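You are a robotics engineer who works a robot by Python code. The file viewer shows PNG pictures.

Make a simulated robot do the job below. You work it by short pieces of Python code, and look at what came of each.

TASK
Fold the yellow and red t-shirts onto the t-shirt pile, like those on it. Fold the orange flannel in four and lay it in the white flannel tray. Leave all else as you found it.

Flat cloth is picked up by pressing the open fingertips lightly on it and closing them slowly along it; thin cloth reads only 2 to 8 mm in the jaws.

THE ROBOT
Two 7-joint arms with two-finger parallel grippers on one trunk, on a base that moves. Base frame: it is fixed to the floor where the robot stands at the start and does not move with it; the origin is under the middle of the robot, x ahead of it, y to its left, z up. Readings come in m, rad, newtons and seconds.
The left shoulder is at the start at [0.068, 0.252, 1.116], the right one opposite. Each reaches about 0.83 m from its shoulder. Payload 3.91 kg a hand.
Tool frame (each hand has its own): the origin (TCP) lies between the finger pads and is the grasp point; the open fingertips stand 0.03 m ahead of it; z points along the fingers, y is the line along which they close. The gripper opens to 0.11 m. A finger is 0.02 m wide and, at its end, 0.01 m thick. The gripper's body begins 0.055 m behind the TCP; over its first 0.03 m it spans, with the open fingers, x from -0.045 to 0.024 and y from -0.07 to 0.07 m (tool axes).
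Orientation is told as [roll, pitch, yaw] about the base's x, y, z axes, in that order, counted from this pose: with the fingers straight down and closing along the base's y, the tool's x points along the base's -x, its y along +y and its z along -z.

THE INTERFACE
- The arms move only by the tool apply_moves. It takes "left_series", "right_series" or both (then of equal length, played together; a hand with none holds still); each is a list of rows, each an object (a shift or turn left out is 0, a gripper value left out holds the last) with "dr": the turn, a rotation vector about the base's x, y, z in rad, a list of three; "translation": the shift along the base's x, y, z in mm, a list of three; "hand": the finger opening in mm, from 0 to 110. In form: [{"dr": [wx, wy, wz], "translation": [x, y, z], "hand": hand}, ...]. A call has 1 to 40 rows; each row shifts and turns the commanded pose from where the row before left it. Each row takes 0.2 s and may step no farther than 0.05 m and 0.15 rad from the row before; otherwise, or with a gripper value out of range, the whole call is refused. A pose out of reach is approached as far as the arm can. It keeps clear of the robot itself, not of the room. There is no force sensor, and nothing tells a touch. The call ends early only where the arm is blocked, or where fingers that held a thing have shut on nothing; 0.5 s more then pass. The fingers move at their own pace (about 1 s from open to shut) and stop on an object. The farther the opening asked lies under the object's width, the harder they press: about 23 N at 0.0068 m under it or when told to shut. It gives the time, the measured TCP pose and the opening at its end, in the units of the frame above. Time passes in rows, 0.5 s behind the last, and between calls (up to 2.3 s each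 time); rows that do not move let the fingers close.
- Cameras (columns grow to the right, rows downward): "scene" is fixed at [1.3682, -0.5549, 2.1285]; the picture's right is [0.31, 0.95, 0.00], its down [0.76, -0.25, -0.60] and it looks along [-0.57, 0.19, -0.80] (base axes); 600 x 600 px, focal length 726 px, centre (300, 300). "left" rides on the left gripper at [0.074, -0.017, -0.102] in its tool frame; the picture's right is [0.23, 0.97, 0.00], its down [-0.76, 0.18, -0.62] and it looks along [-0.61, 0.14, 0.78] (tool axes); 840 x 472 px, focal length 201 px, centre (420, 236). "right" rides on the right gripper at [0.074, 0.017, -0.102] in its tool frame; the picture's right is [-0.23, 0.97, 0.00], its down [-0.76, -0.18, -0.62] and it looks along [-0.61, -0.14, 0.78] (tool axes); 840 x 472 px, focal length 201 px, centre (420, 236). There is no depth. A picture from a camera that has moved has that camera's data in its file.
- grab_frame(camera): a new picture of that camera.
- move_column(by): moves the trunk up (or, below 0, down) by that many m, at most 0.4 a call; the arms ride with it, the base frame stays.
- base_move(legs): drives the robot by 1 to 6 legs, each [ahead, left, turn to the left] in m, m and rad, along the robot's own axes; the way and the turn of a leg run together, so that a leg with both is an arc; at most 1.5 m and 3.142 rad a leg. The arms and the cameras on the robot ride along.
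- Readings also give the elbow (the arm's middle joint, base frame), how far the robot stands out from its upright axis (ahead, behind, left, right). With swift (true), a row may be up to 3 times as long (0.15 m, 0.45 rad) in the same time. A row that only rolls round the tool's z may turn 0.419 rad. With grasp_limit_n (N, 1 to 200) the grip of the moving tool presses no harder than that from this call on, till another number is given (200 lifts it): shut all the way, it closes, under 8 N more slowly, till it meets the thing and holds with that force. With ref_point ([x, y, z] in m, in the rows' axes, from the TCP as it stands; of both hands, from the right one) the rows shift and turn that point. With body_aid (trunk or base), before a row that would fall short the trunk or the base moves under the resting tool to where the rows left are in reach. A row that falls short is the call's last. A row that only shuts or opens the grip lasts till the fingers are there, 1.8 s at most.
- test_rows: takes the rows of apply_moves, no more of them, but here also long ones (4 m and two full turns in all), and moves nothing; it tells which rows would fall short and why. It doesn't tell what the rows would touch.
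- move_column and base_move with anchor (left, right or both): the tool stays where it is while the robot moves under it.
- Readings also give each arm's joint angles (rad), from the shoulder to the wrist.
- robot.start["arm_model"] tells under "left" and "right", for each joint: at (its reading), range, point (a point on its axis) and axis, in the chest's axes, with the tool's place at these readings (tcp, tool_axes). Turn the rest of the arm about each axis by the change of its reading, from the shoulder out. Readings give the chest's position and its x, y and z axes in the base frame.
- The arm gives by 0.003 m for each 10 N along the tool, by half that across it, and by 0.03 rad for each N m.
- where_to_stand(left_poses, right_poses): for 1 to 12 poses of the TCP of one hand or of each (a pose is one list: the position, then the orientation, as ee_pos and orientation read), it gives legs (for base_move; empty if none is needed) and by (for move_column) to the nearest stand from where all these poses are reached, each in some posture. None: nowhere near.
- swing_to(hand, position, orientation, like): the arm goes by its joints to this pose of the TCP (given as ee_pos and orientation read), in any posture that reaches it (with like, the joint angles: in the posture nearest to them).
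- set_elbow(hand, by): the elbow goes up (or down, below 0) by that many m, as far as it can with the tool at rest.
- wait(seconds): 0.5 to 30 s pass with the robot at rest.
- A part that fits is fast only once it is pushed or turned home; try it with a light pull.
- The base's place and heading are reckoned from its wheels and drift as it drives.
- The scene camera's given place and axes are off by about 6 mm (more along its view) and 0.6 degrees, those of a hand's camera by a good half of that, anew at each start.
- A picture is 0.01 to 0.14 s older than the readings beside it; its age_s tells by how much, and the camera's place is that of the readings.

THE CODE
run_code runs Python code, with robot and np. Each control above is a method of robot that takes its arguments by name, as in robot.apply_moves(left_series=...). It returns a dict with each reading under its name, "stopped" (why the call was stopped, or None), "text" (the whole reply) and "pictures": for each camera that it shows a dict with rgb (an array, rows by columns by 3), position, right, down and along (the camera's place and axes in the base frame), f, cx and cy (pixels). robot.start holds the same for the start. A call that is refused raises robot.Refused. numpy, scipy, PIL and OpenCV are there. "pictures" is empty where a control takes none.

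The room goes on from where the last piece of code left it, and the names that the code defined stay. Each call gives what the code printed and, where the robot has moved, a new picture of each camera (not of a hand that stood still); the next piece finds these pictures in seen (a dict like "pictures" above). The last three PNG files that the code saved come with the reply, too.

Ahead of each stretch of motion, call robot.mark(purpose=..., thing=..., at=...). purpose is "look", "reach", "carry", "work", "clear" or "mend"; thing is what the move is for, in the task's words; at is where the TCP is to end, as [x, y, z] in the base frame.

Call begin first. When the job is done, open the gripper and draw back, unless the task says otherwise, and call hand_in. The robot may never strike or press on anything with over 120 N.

Request:
begin()

```text
The code runs in /workdir/runs/start0.
t: 0.0
left_ee_pos: [0.3593, -0.0506, 1.2582]
left_orientation: [-0.001, 0.0, -0.009]
left_width: 0.1099
left_joint angles: [2.794, 0.038, -1.398, 1.36, -0.871, 1.864, -1.656]
left_elbow: [0.3141, 0.235, 1.341]
right_ee_pos: [0.3026, -0.3111, 1.27]
right_orientation: [0.003, -0.005, -0.005]
right_width: 0.1099
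right_joint angles: [0.658, 2.377, 0.527, 1.906, -0.552, 1.785, -2.512]
right_elbow: [0.0539, -0.4711, 1.368]
trunk travel left (down, up): [-0.38, 0.134]
robot x, y, heading: [-0.0018, -0.0017, 0.001]
stands out: [0.41, 0.3, 0.31, 0.55]
chest position: [0.0506, -0.0002, 1.1256]
chest axes: [[0.8784, 0.0, -0.478], [0.0, 1.0, 0.0], [0.478, 0.0, 0.8784]]
at 0 s; pictures: scene, right, left
```

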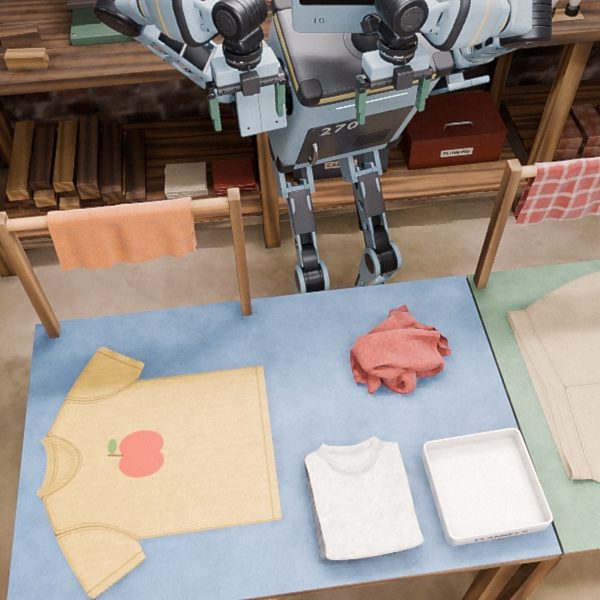

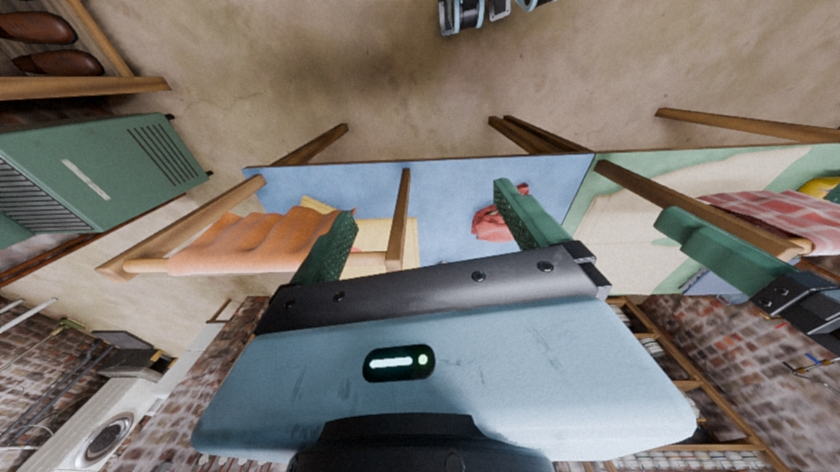

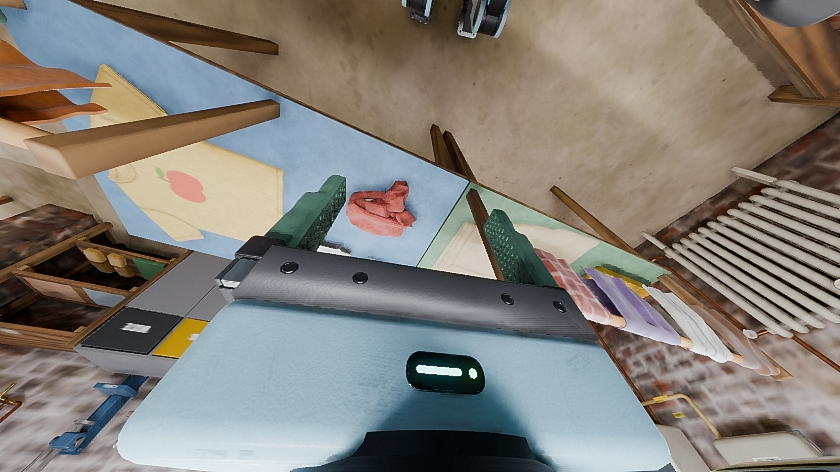

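```python
import numpy as np, json
from PIL import Image
s=robot.start
print(s.keys())
for k,v in s.items():
    if k not in('pictures','text'): print(k,v)
for c,p in s['pictures'].items():
    print(c,{k:v for k,v in p.items() if k!='rgb'})
    Image.fromarray(p['rgb']).save(f'start_{c}.png')
im=Image.fromarray(s['pictures']['scene']['rgb']).resize((1800,1800),Image.LANCZOS); im.save('big.png')
```

```text
dict_keys(['stopped', 'text', 't', 'left_ee_pos', 'left_orientation', 'left_width', 'left_joint angles', 'left_elbow', 'right_ee_pos', 'right_orientation', 'right_width', 'right_joint angles', 'right_elbow', 'trunk travel left (down, up)', 'robot x, y, heading', 'stands out', 'chest position', 'chest axes', 'pictures', 'arm_model'])
stopped None
t 0.0
left_ee_pos [0.3593, -0.0506, 1.2582]
left_orientation [-0.001, 0.0, -0.009]
left_width 0.1099
left_joint angles [2.794, 0.038, -1.398, 1.36, -0.871, 1.864, -1.656]
left_elbow [0.3141, 0.235, 1.341]
right_ee_pos [0.3026, -0.3111, 1.27]
right_orientation [0.003, -0.005, -0.005]
right_width 0.1099
right_joint angles [0.658, 2.377, 0.527, 1.906, -0.552, 1.785, -2.512]
right_elbow [0.0539, -0.4711, 1.368]
trunk travel left (down, up) [-0.38, 0.134]
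robot x, y, heading [-0.0018, -0.0017, 0.001]
stands out [0.41, 0.3, 0.31, 0.55]
chest position [0.0506, -0.0002, 1.1256]
chest axes [[0.8784, 0.0, -0.478], [0.0, 1.0, 0.0], [0.478, 0.0, 0.8784]]
arm_model {'left': {'at': [2.79427, 0.0384, -1.39871, 1.35979, -0.87144, 1.86419, -1.65614], 'range': [[-1.15192, 2.96706], [-0.40143, 2.56563], [-2.56563, 2.56563], [0.03491, 2.51327], [-2.86234, 2.86234], [-2.00713, 2.00713], [-3.00197, 3.00197]], 'point': [[0.02, 0.182, 0.0], [0.02, 0.252, 0.0], [0.054, 0.2558, 0.0938], [0.1288, 0.2352, 0.3155], [0.1325, 0.1487, 0.3708], [0.1171, -0.0507, 0.4311], [0.1433, -0.0507, 0.3828]], 'axis': [[0.0, -1.0, 0.0], [-0.9403, 0.0, 0.3405], [-0.3402, -0.0383, -0.9396], [0.9286, -0.1711, -0.3293], [0.0736, 0.9547, -0.2885], [0.8761, 0.0763, 0.4761], [-0.4775, -0.0006, 0.8786]], 'slides': [False, False, False, False, False, False, False], 'tcp': [0.2078, -0.0506, 0.2642], 'tool_axes': [[-0.8786, 0.0089, -0.4774], [0.0075, 1.0, 0.0048], [0.4775, 0.0006, -0.8786]]}, 'right': {'at': [0.65816, 2.37766, 0.52761, 1.90642, -0.55065, 1.7853, -2.51118], 'range': [[-1.15192, 2.96706], [-0.40143, 2.56563], [-2.56563, 2.56563], [0.03491, 2.51327], [-2.86234, 2.86234], [-2.00713, 2.00713], [-3.00197, 3.00197]], 'point': [[0.02, -0.182, 0.0], [0.02, -0.252, 0.0], [-0.0241, -0.3211, 0.057], [-0.1129, -0.4713, 0.2143], [-0.0628, -0.4312, 0.2945], [0.0604, -0.3118, 0.4138], [0.087, -0.3116, 0.3656]], 'axis': [[0.0, -1.0, 0.0], [-0.7911, 0.0, -0.6117], [-0.4417, -0.6917, 0.5713], [-0.7639, 0.6239, 0.1648], [0.5897, 0.5712, 0.5709], [-0.5138, 0.8108, -0.2804], [0.4833, 0.0035, -0.8754]], 'slides': [False, False, False, False, False, False, False], 'tcp': [0.1522, -0.3112, 0.2474], 'tool_axes': [[-0.8754, 0.0051, -0.4833], [0.0028, 1.0, 0.0056], [0.4833, 0.0035,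 -0.8754]]}}
scene {'position': array([ 1.3682, -0.5549,  2.1285]), 'right': array([0.3138, 0.9495, 0.    ]), 'down': array([ 0.7619, -0.2518, -0.5967]), 'along': array([-0.5665,  0.1872, -0.8025]), 'f': 726.5, 'cx': 300.0, 'cy': 300.0, 'age_s': 0.029}
right {'position': array([ 0.2284, -0.2948,  1.3722]), 'right': array([0.2325, 0.9726, 0.0038]), 'down': array([ 0.7568, -0.1833,  0.6275]), 'along': array([ 0.611 , -0.143 , -0.7787]), 'f': 200.8, 'cx': 420.0, 'cy': 236.0, 'age_s': 0.04}
left {'position': array([ 0.2857, -0.0674,  1.3597]), 'right': array([-2.184e-01,  9.758e-01, -5.000e-04]), 'down': array([0.7633, 0.1711, 0.623 ]), 'along': array([ 0.6081,  0.1357, -0.7822]), 'f': 200.8, 'cx': 420.0, 'cy': 236.0, 'age_s': 0.02}
at 0 s; pictures: start_right.png, start_left.png, big.png
```

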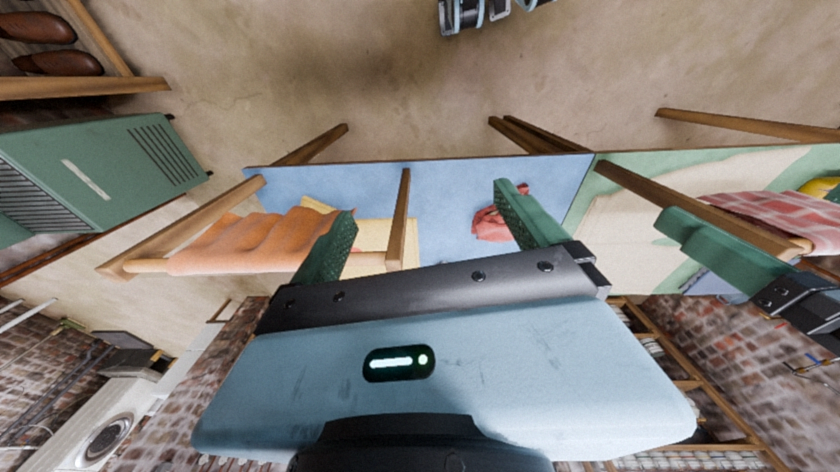

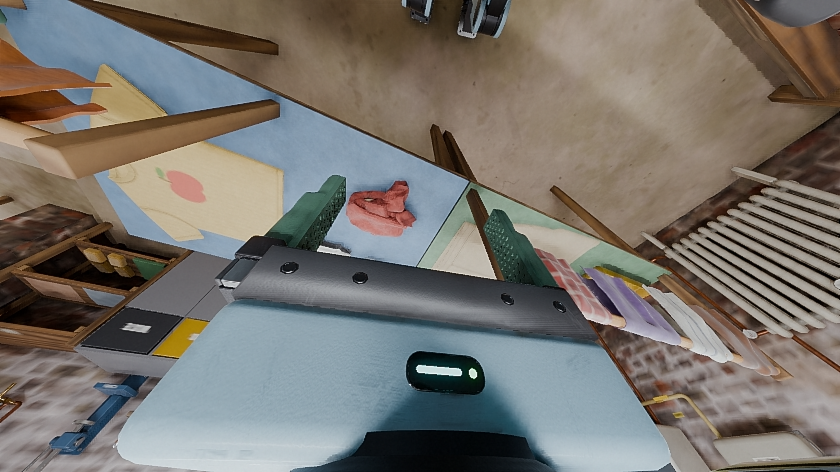

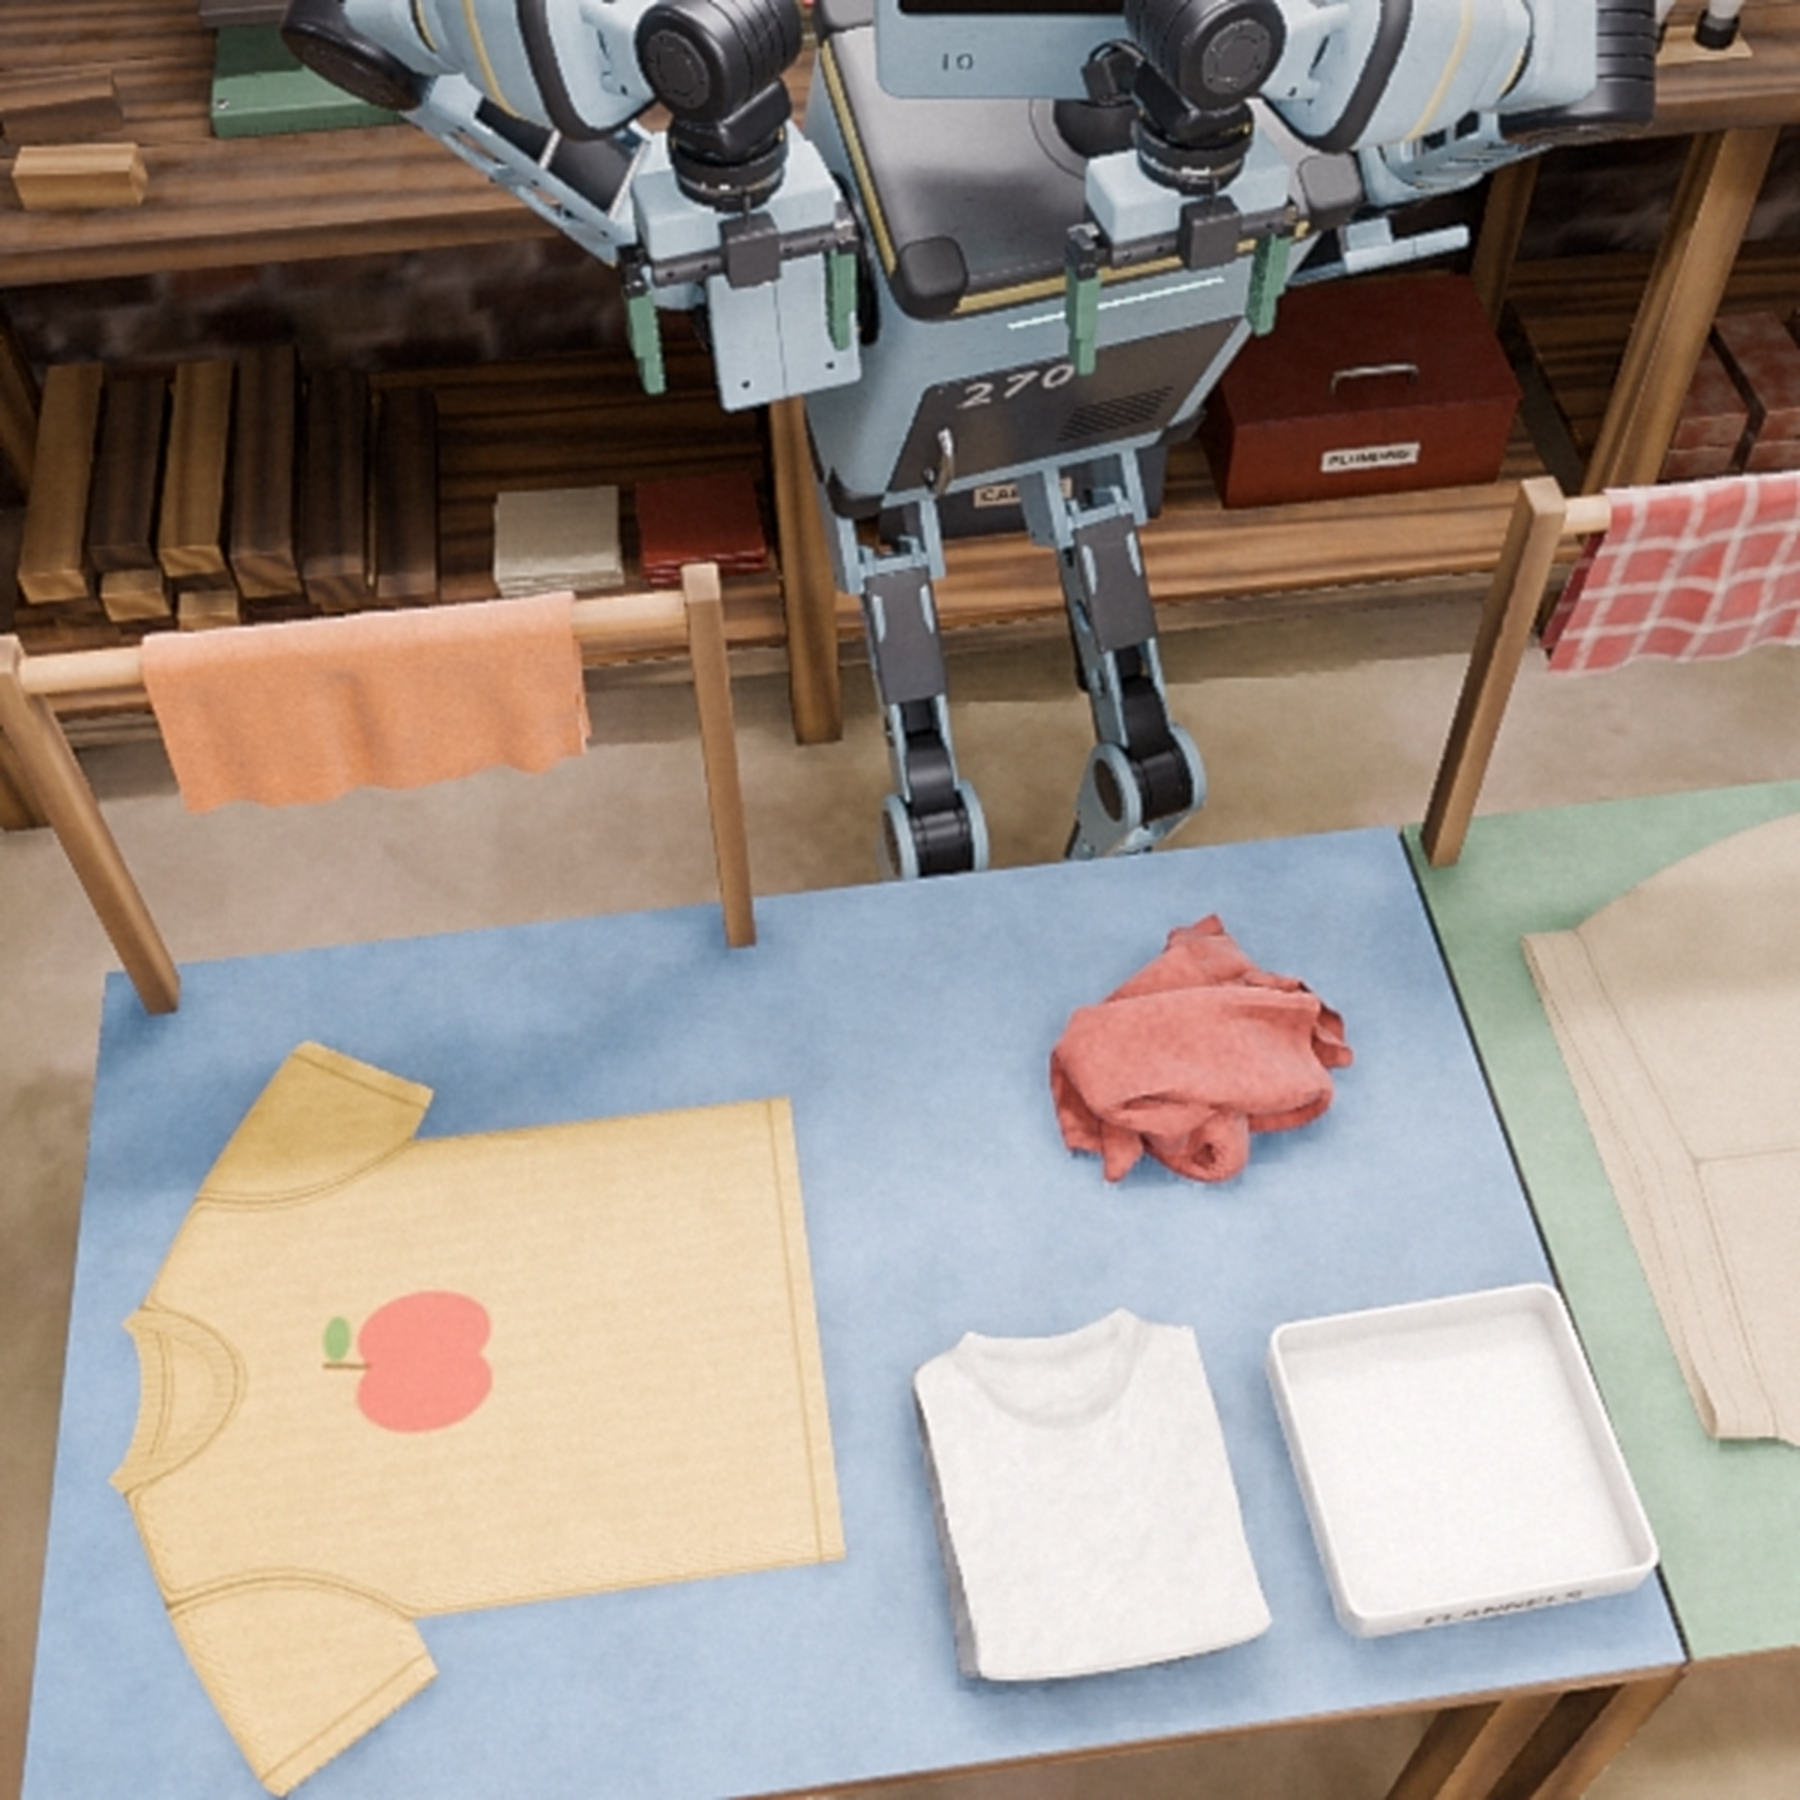

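```python
import cv2
def ray(p,u,v):
    d=np.array(p['along'])+(u-p['cx'])/p['f']*np.array(p['right'])+(v-p['cy'])/p['f']*np.array(p['down'])
    return np.array(p['position']),d/np.linalg.norm(d)
def onz(p,u,v,z):
    o,d=ray(p,u,v); return o+d*(z-o[2])/d[2]
def proj(p,X):
    d=np.array(X)-p['position']; z=d@p['along']
    return np.array([p['cx']+p['f']*(d@p['right'])/z,p['cy']+p['f']*(d@p['down'])/z])
def tri(obs):
    A=np.zeros((3,3));b=np.zeros(3);rs=[]
    for p,u,v in obs:
        o,d=ray(p,u,v);M=np.eye(3)-np.outer(d,d);A+=M;b+=M@o;rs.append((M,o))
    X=np.linalg.solve(A,b)
    return X,[round(float(np.linalg.norm(M@(X-o))),4) for M,o in rs]
def crop(p,box,k,name):
    im=Image.fromarray(p['rgb']).crop(box); im=im.resize((im.width*k,im.height*k),Image.LANCZOS); im.save(name)
P0=robot.start['pictures'];S,L,R=P0['scene'],P0['left'],P0['right']
np.set_printoptions(precision=4,suppress=True)
print(tri([(S,263.7,366.3),(L,283,168),(R,416,219)]))
print(tri([(S,467.3,275.7),(L,470,181),(R,596,152)]))
print(tri([(S,102.5,347.3),(L,103,64),(R,303,195)]))
print(tri([(S,35,324.3),(R,243,168)]))
crop(L,(0,0,480,270),4,'a.png');crop(R,(90,130,640,300),3,'b.png')
crop(S,(290,280,570,580),5,'c.png')
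```

```text
(array([ 0.5762, -0.3863,  0.8172]), [0.0123, 0.0171, 0.0129])
(array([0.493 , 0.1328, 0.8091]), [0.0096, 0.0106, 0.0056])
(array([ 0.4191, -0.6987,  0.8186]), [0.0118, 0.0119, 0.0058])
(array([ 0.3141, -0.8252,  0.8079]), [0.0017, 0.0017])
at 0 s; pictures: a.png, b.png, c.png
```

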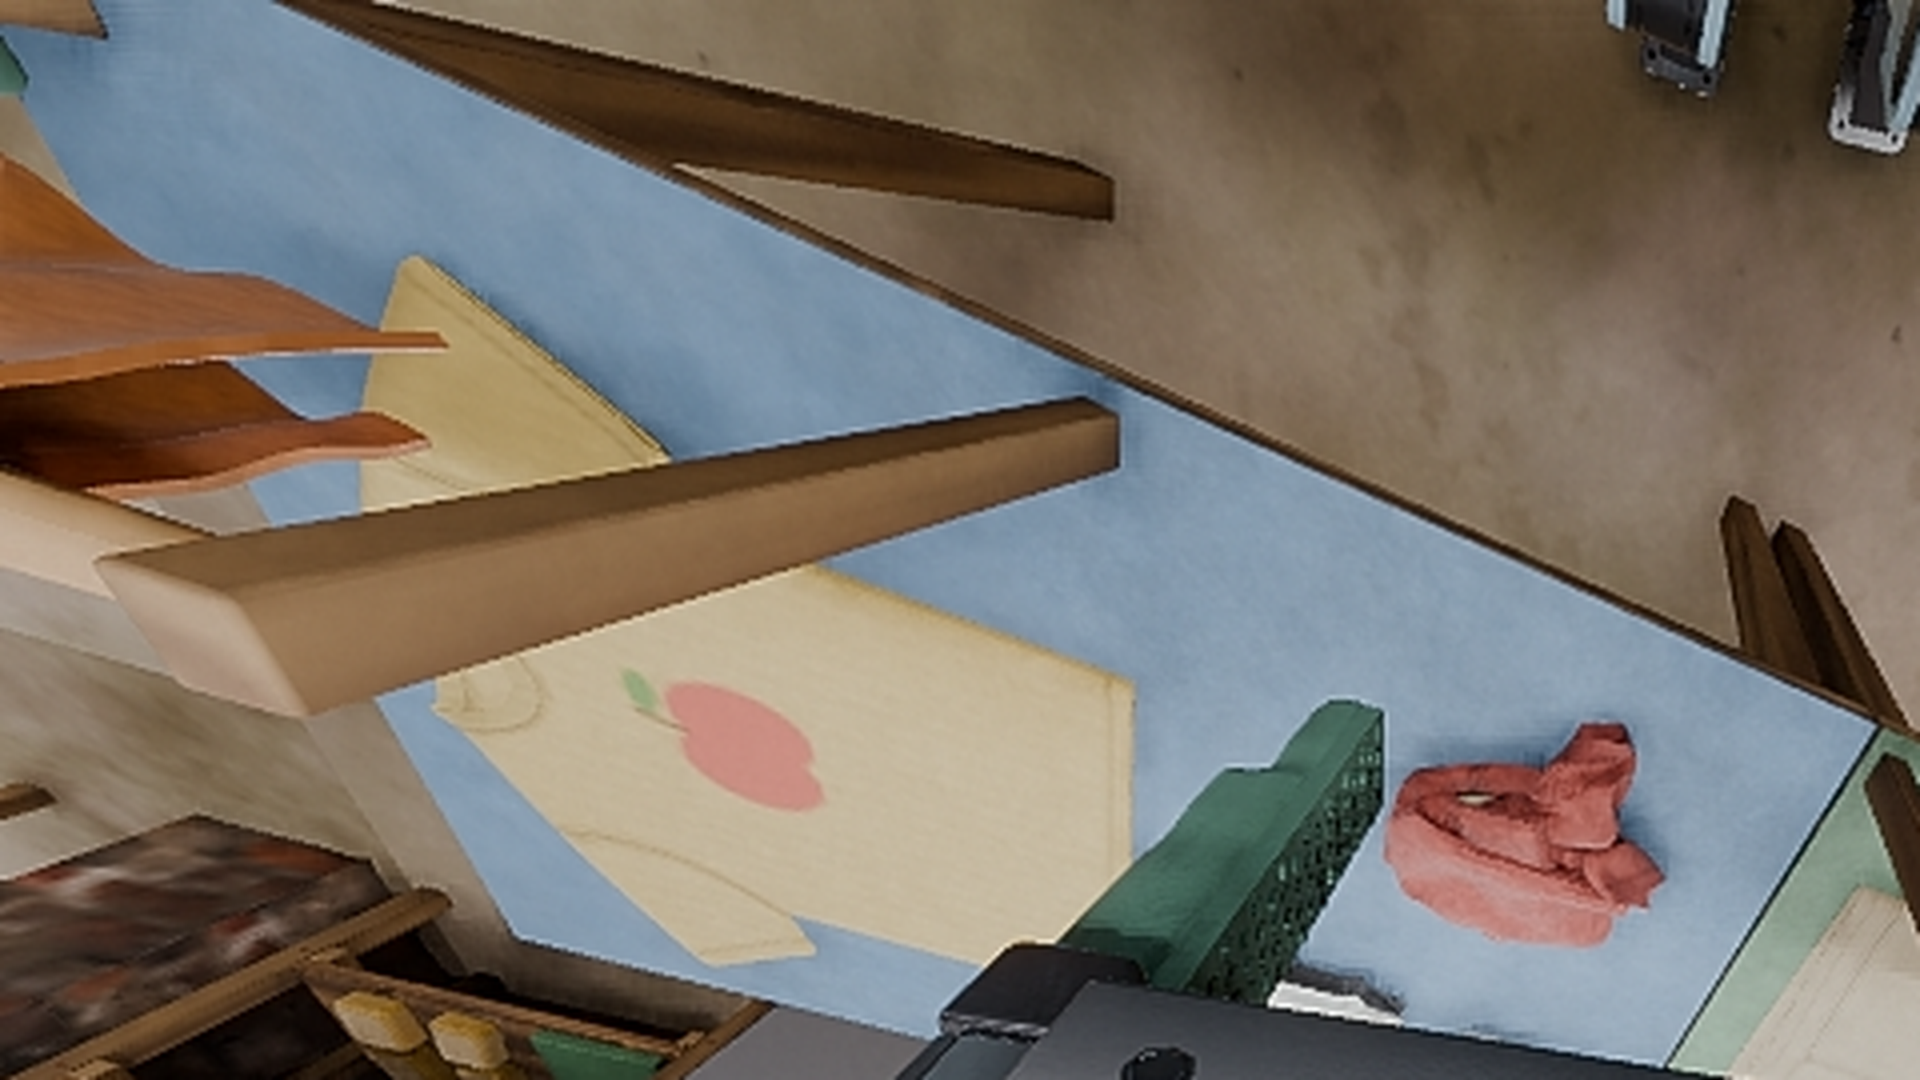

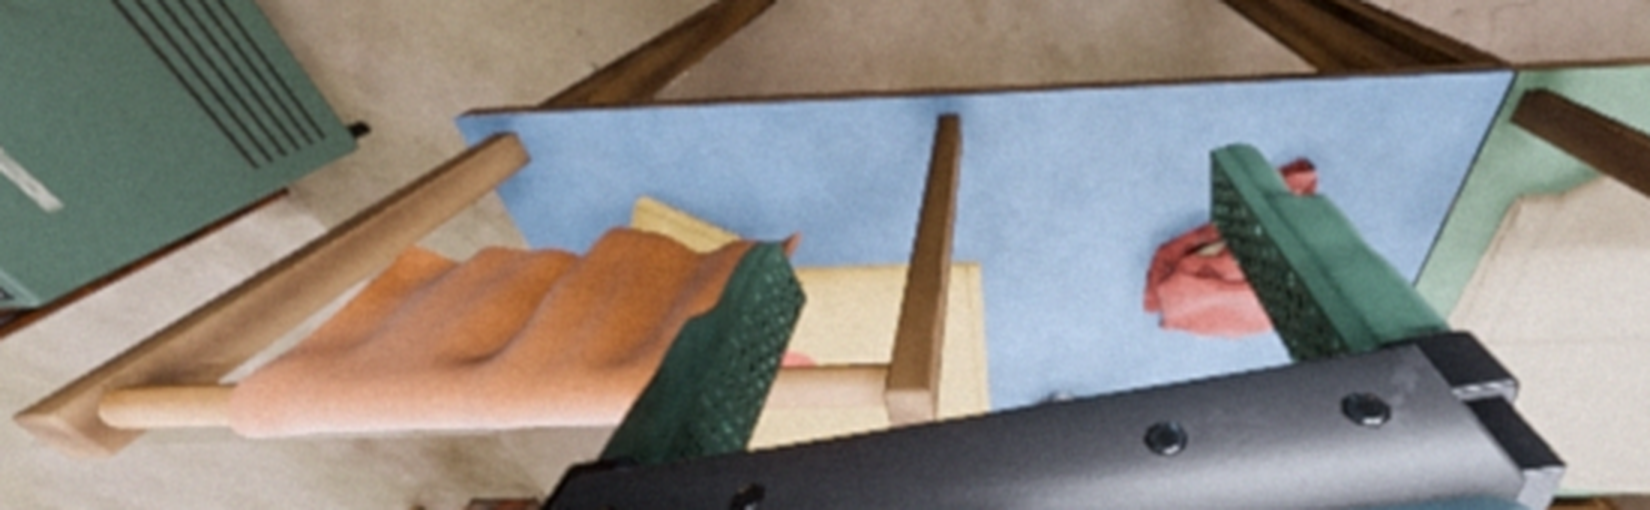

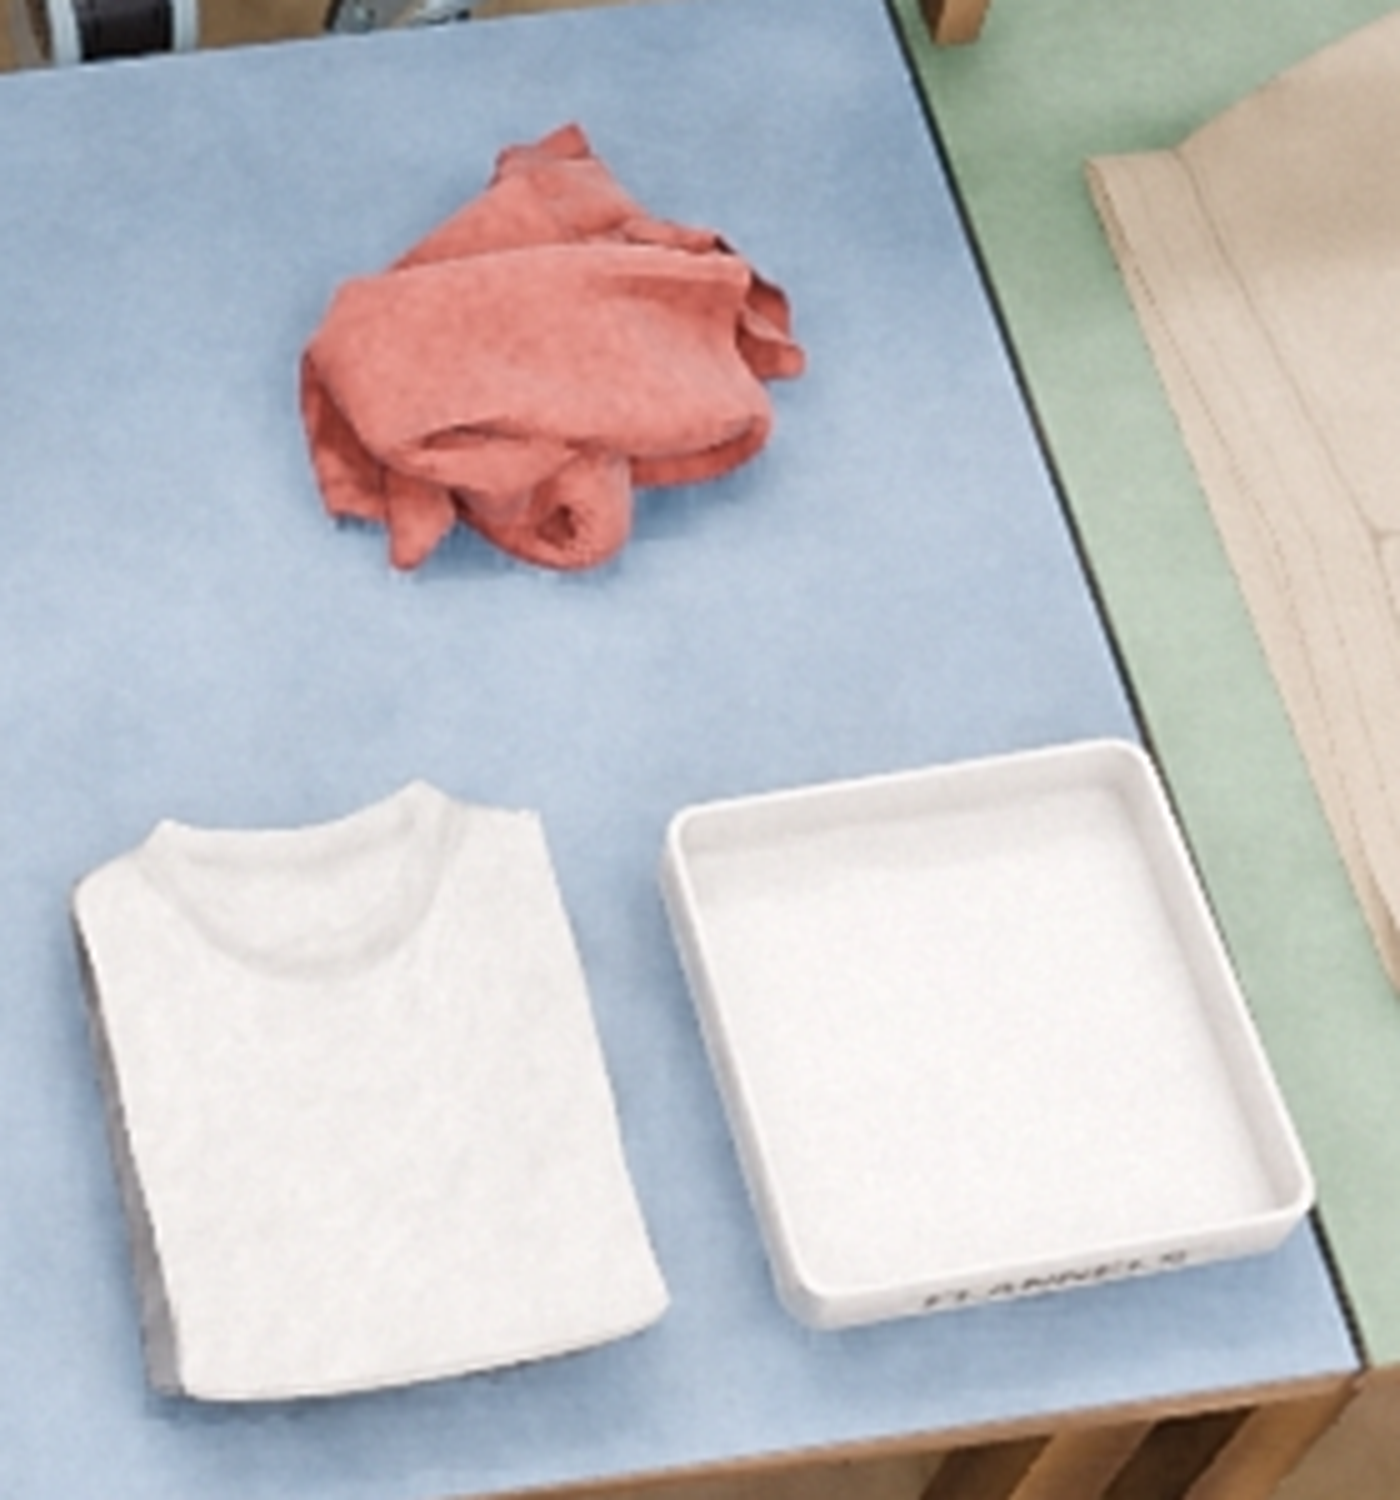

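```python
from PIL import ImageDraw
def topview(p,z,xr,yr,ppm=1200,name=None,grid=0.1):
    # image: columns along +y, rows along +x
    W=int((yr[1]-yr[0])*ppm);H=int((xr[1]-xr[0])*ppm)
    ys=yr[0]+(np.arange(W)+.5)/ppm; xs=xr[0]+(np.arange(H)+.5)/ppm
    Y,X=np.meshgrid(ys,xs); D=np.stack([X,Y,np.full_like(X,z)],-1)-p['position']
    zz=D@p['along']; zz=np.where(zz>1e-3,zz,1e-3)
    u=p['cx']+p['f']*(D@p['right'])/zz-.5; v=p['cy']+p['f']*(D@p['down'])/zz-.5
    out=cv2.remap(p['rgb'],u.astype(np.float32),v.astype(np.float32),cv2.INTER_CUBIC)
    im=Image.fromarray(out);d=ImageDraw.Draw(im,'RGBA')
    if grid:
      for x in np.arange(np.ceil(xr[0]/grid)*grid,xr[1],grid):
        r=(x-xr[0])*ppm;d.line([(0,r),(W,r)],fill=(0,0,0,70));d.text((2,r+1),f'x{x:.2f}',fill=(0,0,0,255))
      for y in np.arange(np.ceil(yr[0]/grid)*grid,yr[1],grid):
        c=(y-yr[0])*ppm;d.line([(c,0),(c,H)],fill=(0,0,0,70));d.text((c+2,2),f'y{y:.2f}',fill=(0,0,0,255))
    if name: im.save(name)
    return im
topview(S,0.81,(0.2,1.2),(-1.0,0.3),1200,'top.png')
for n,(u,v) in dict(tBL=(35,324.3),tBR=(467.3,275.7),tFR=(562,553.5),hemN=(263.7,366.3),hemF=(281.7,519.3),colN=(41,441),colF=(36.5,493),slN1=(102.5,347.3),slN2=(144.5,363.3),pitN=(138.3,379.5),pitF=(138.3,539),slF2=(146,557.3),slF1=(92.7,598.3),shN=(65,400),shF=(57,537),post1=(54.5,336),post2=(246.5,315)).items():
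    print(n,onz(S,u,v,0.81))
print('post top',tri([(S,233.5,190),(L,50,159),(R,394,264)]))
print('post top2',tri([(S,1,214),(R,112,274)]))
```

```text
tBL [ 0.3174 -0.8235  0.81  ]
tBR [0.4925 0.1431 0.81  ]
tFR [1.1236 0.0214 0.81  ]
hemN [ 0.5794 -0.3752  0.81  ]
hemF [ 0.9061 -0.4378  0.81  ]
colN [ 0.6065 -0.8423  0.81  ]
colF [ 0.7125 -0.8623  0.81  ]
slN1 [ 0.4245 -0.6917  0.81  ]
slN2 [ 0.4929 -0.6135  0.81  ]
pitN [ 0.528  -0.6334  0.81  ]
pitF [ 0.859  -0.6961  0.81  ]
slF2 [ 0.8959 -0.6892  0.81  ]
slF1 [ 0.9362 -0.7904  0.81  ]
shN [ 0.5289 -0.7853  0.81  ]
shF [ 0.809  -0.8359  0.81  ]
post1 [ 0.3623 -0.7865  0.81  ]
post2 [ 0.4396 -0.3735  0.81  ]
post top (array([ 0.4168, -0.3736,  1.1789]), [0.0045, 0.0037, 0.0036])
post top2 (array([ 0.3451, -0.7815,  1.1771]), [0.0012, 0.0012])
at 0 s; pictures: top.png
```

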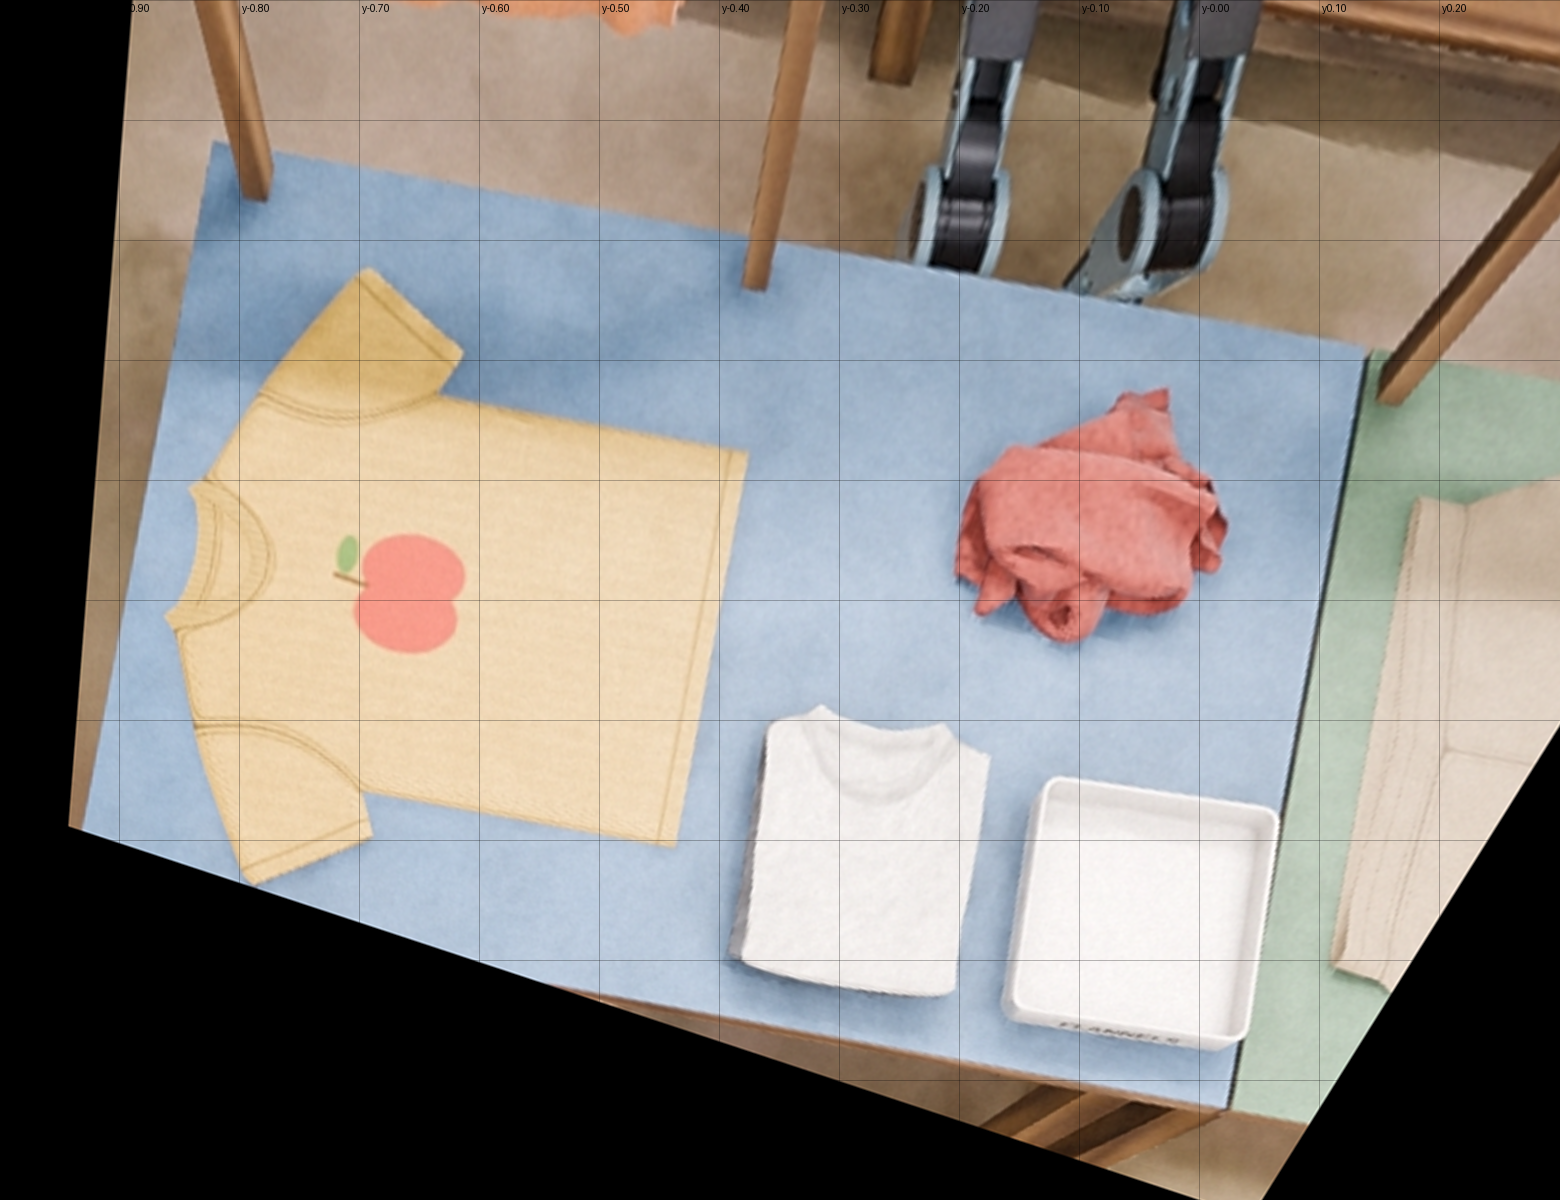

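```python
topview(R,0.0,(-1.0,3.0),(-3.0,2.0),300,'a.png',0.5)
topview(L,0.0,(-1.0,3.0),(-3.0,2.0),300,'b.png',0.5)
topview(S,0.0,(-1.5,1.2),(-1.6,1.4),400,'c.png',0.5)
for u,v in [(172,117),(210,173),(168,83),(133,75),(347,128),(490,122),(660,114)]: print((u,v),onz(R,u,v,0))
for u,v in [(278,48),(190,251),(110,222),(435,127),(553,188),(640,235)]: print((u,v),onz(L,u,v,0))
```

```text
(172, 117) [ 0.0803 -1.7624  0.    ]
(210, 173) [ 0.4111 -1.8394  0.    ]
(168, 83) [-0.0516 -1.626   0.    ]
(133, 75) [-0.1214 -1.7724  0.    ]
(347, 128) [ 0.375  -0.7835  0.    ]
(490, 122) [0.546  0.0685 0.    ]
(660, 114) [0.738  1.0482 0.    ]
(278, 48) [ 0.3334 -0.7791  0.    ]
(190, 251) [ 1.9787 -1.8602  0.    ]
(110, 222) [ 1.7562 -2.3466  0.    ]
(435, 127) [0.501 0.073 0.   ]
(553, 188) [0.6959 1.0145 0.    ]
(640, 235) [0.9173 2.0157 0.    ]
at 0 s; pictures: a.png, b.png, c.png
```

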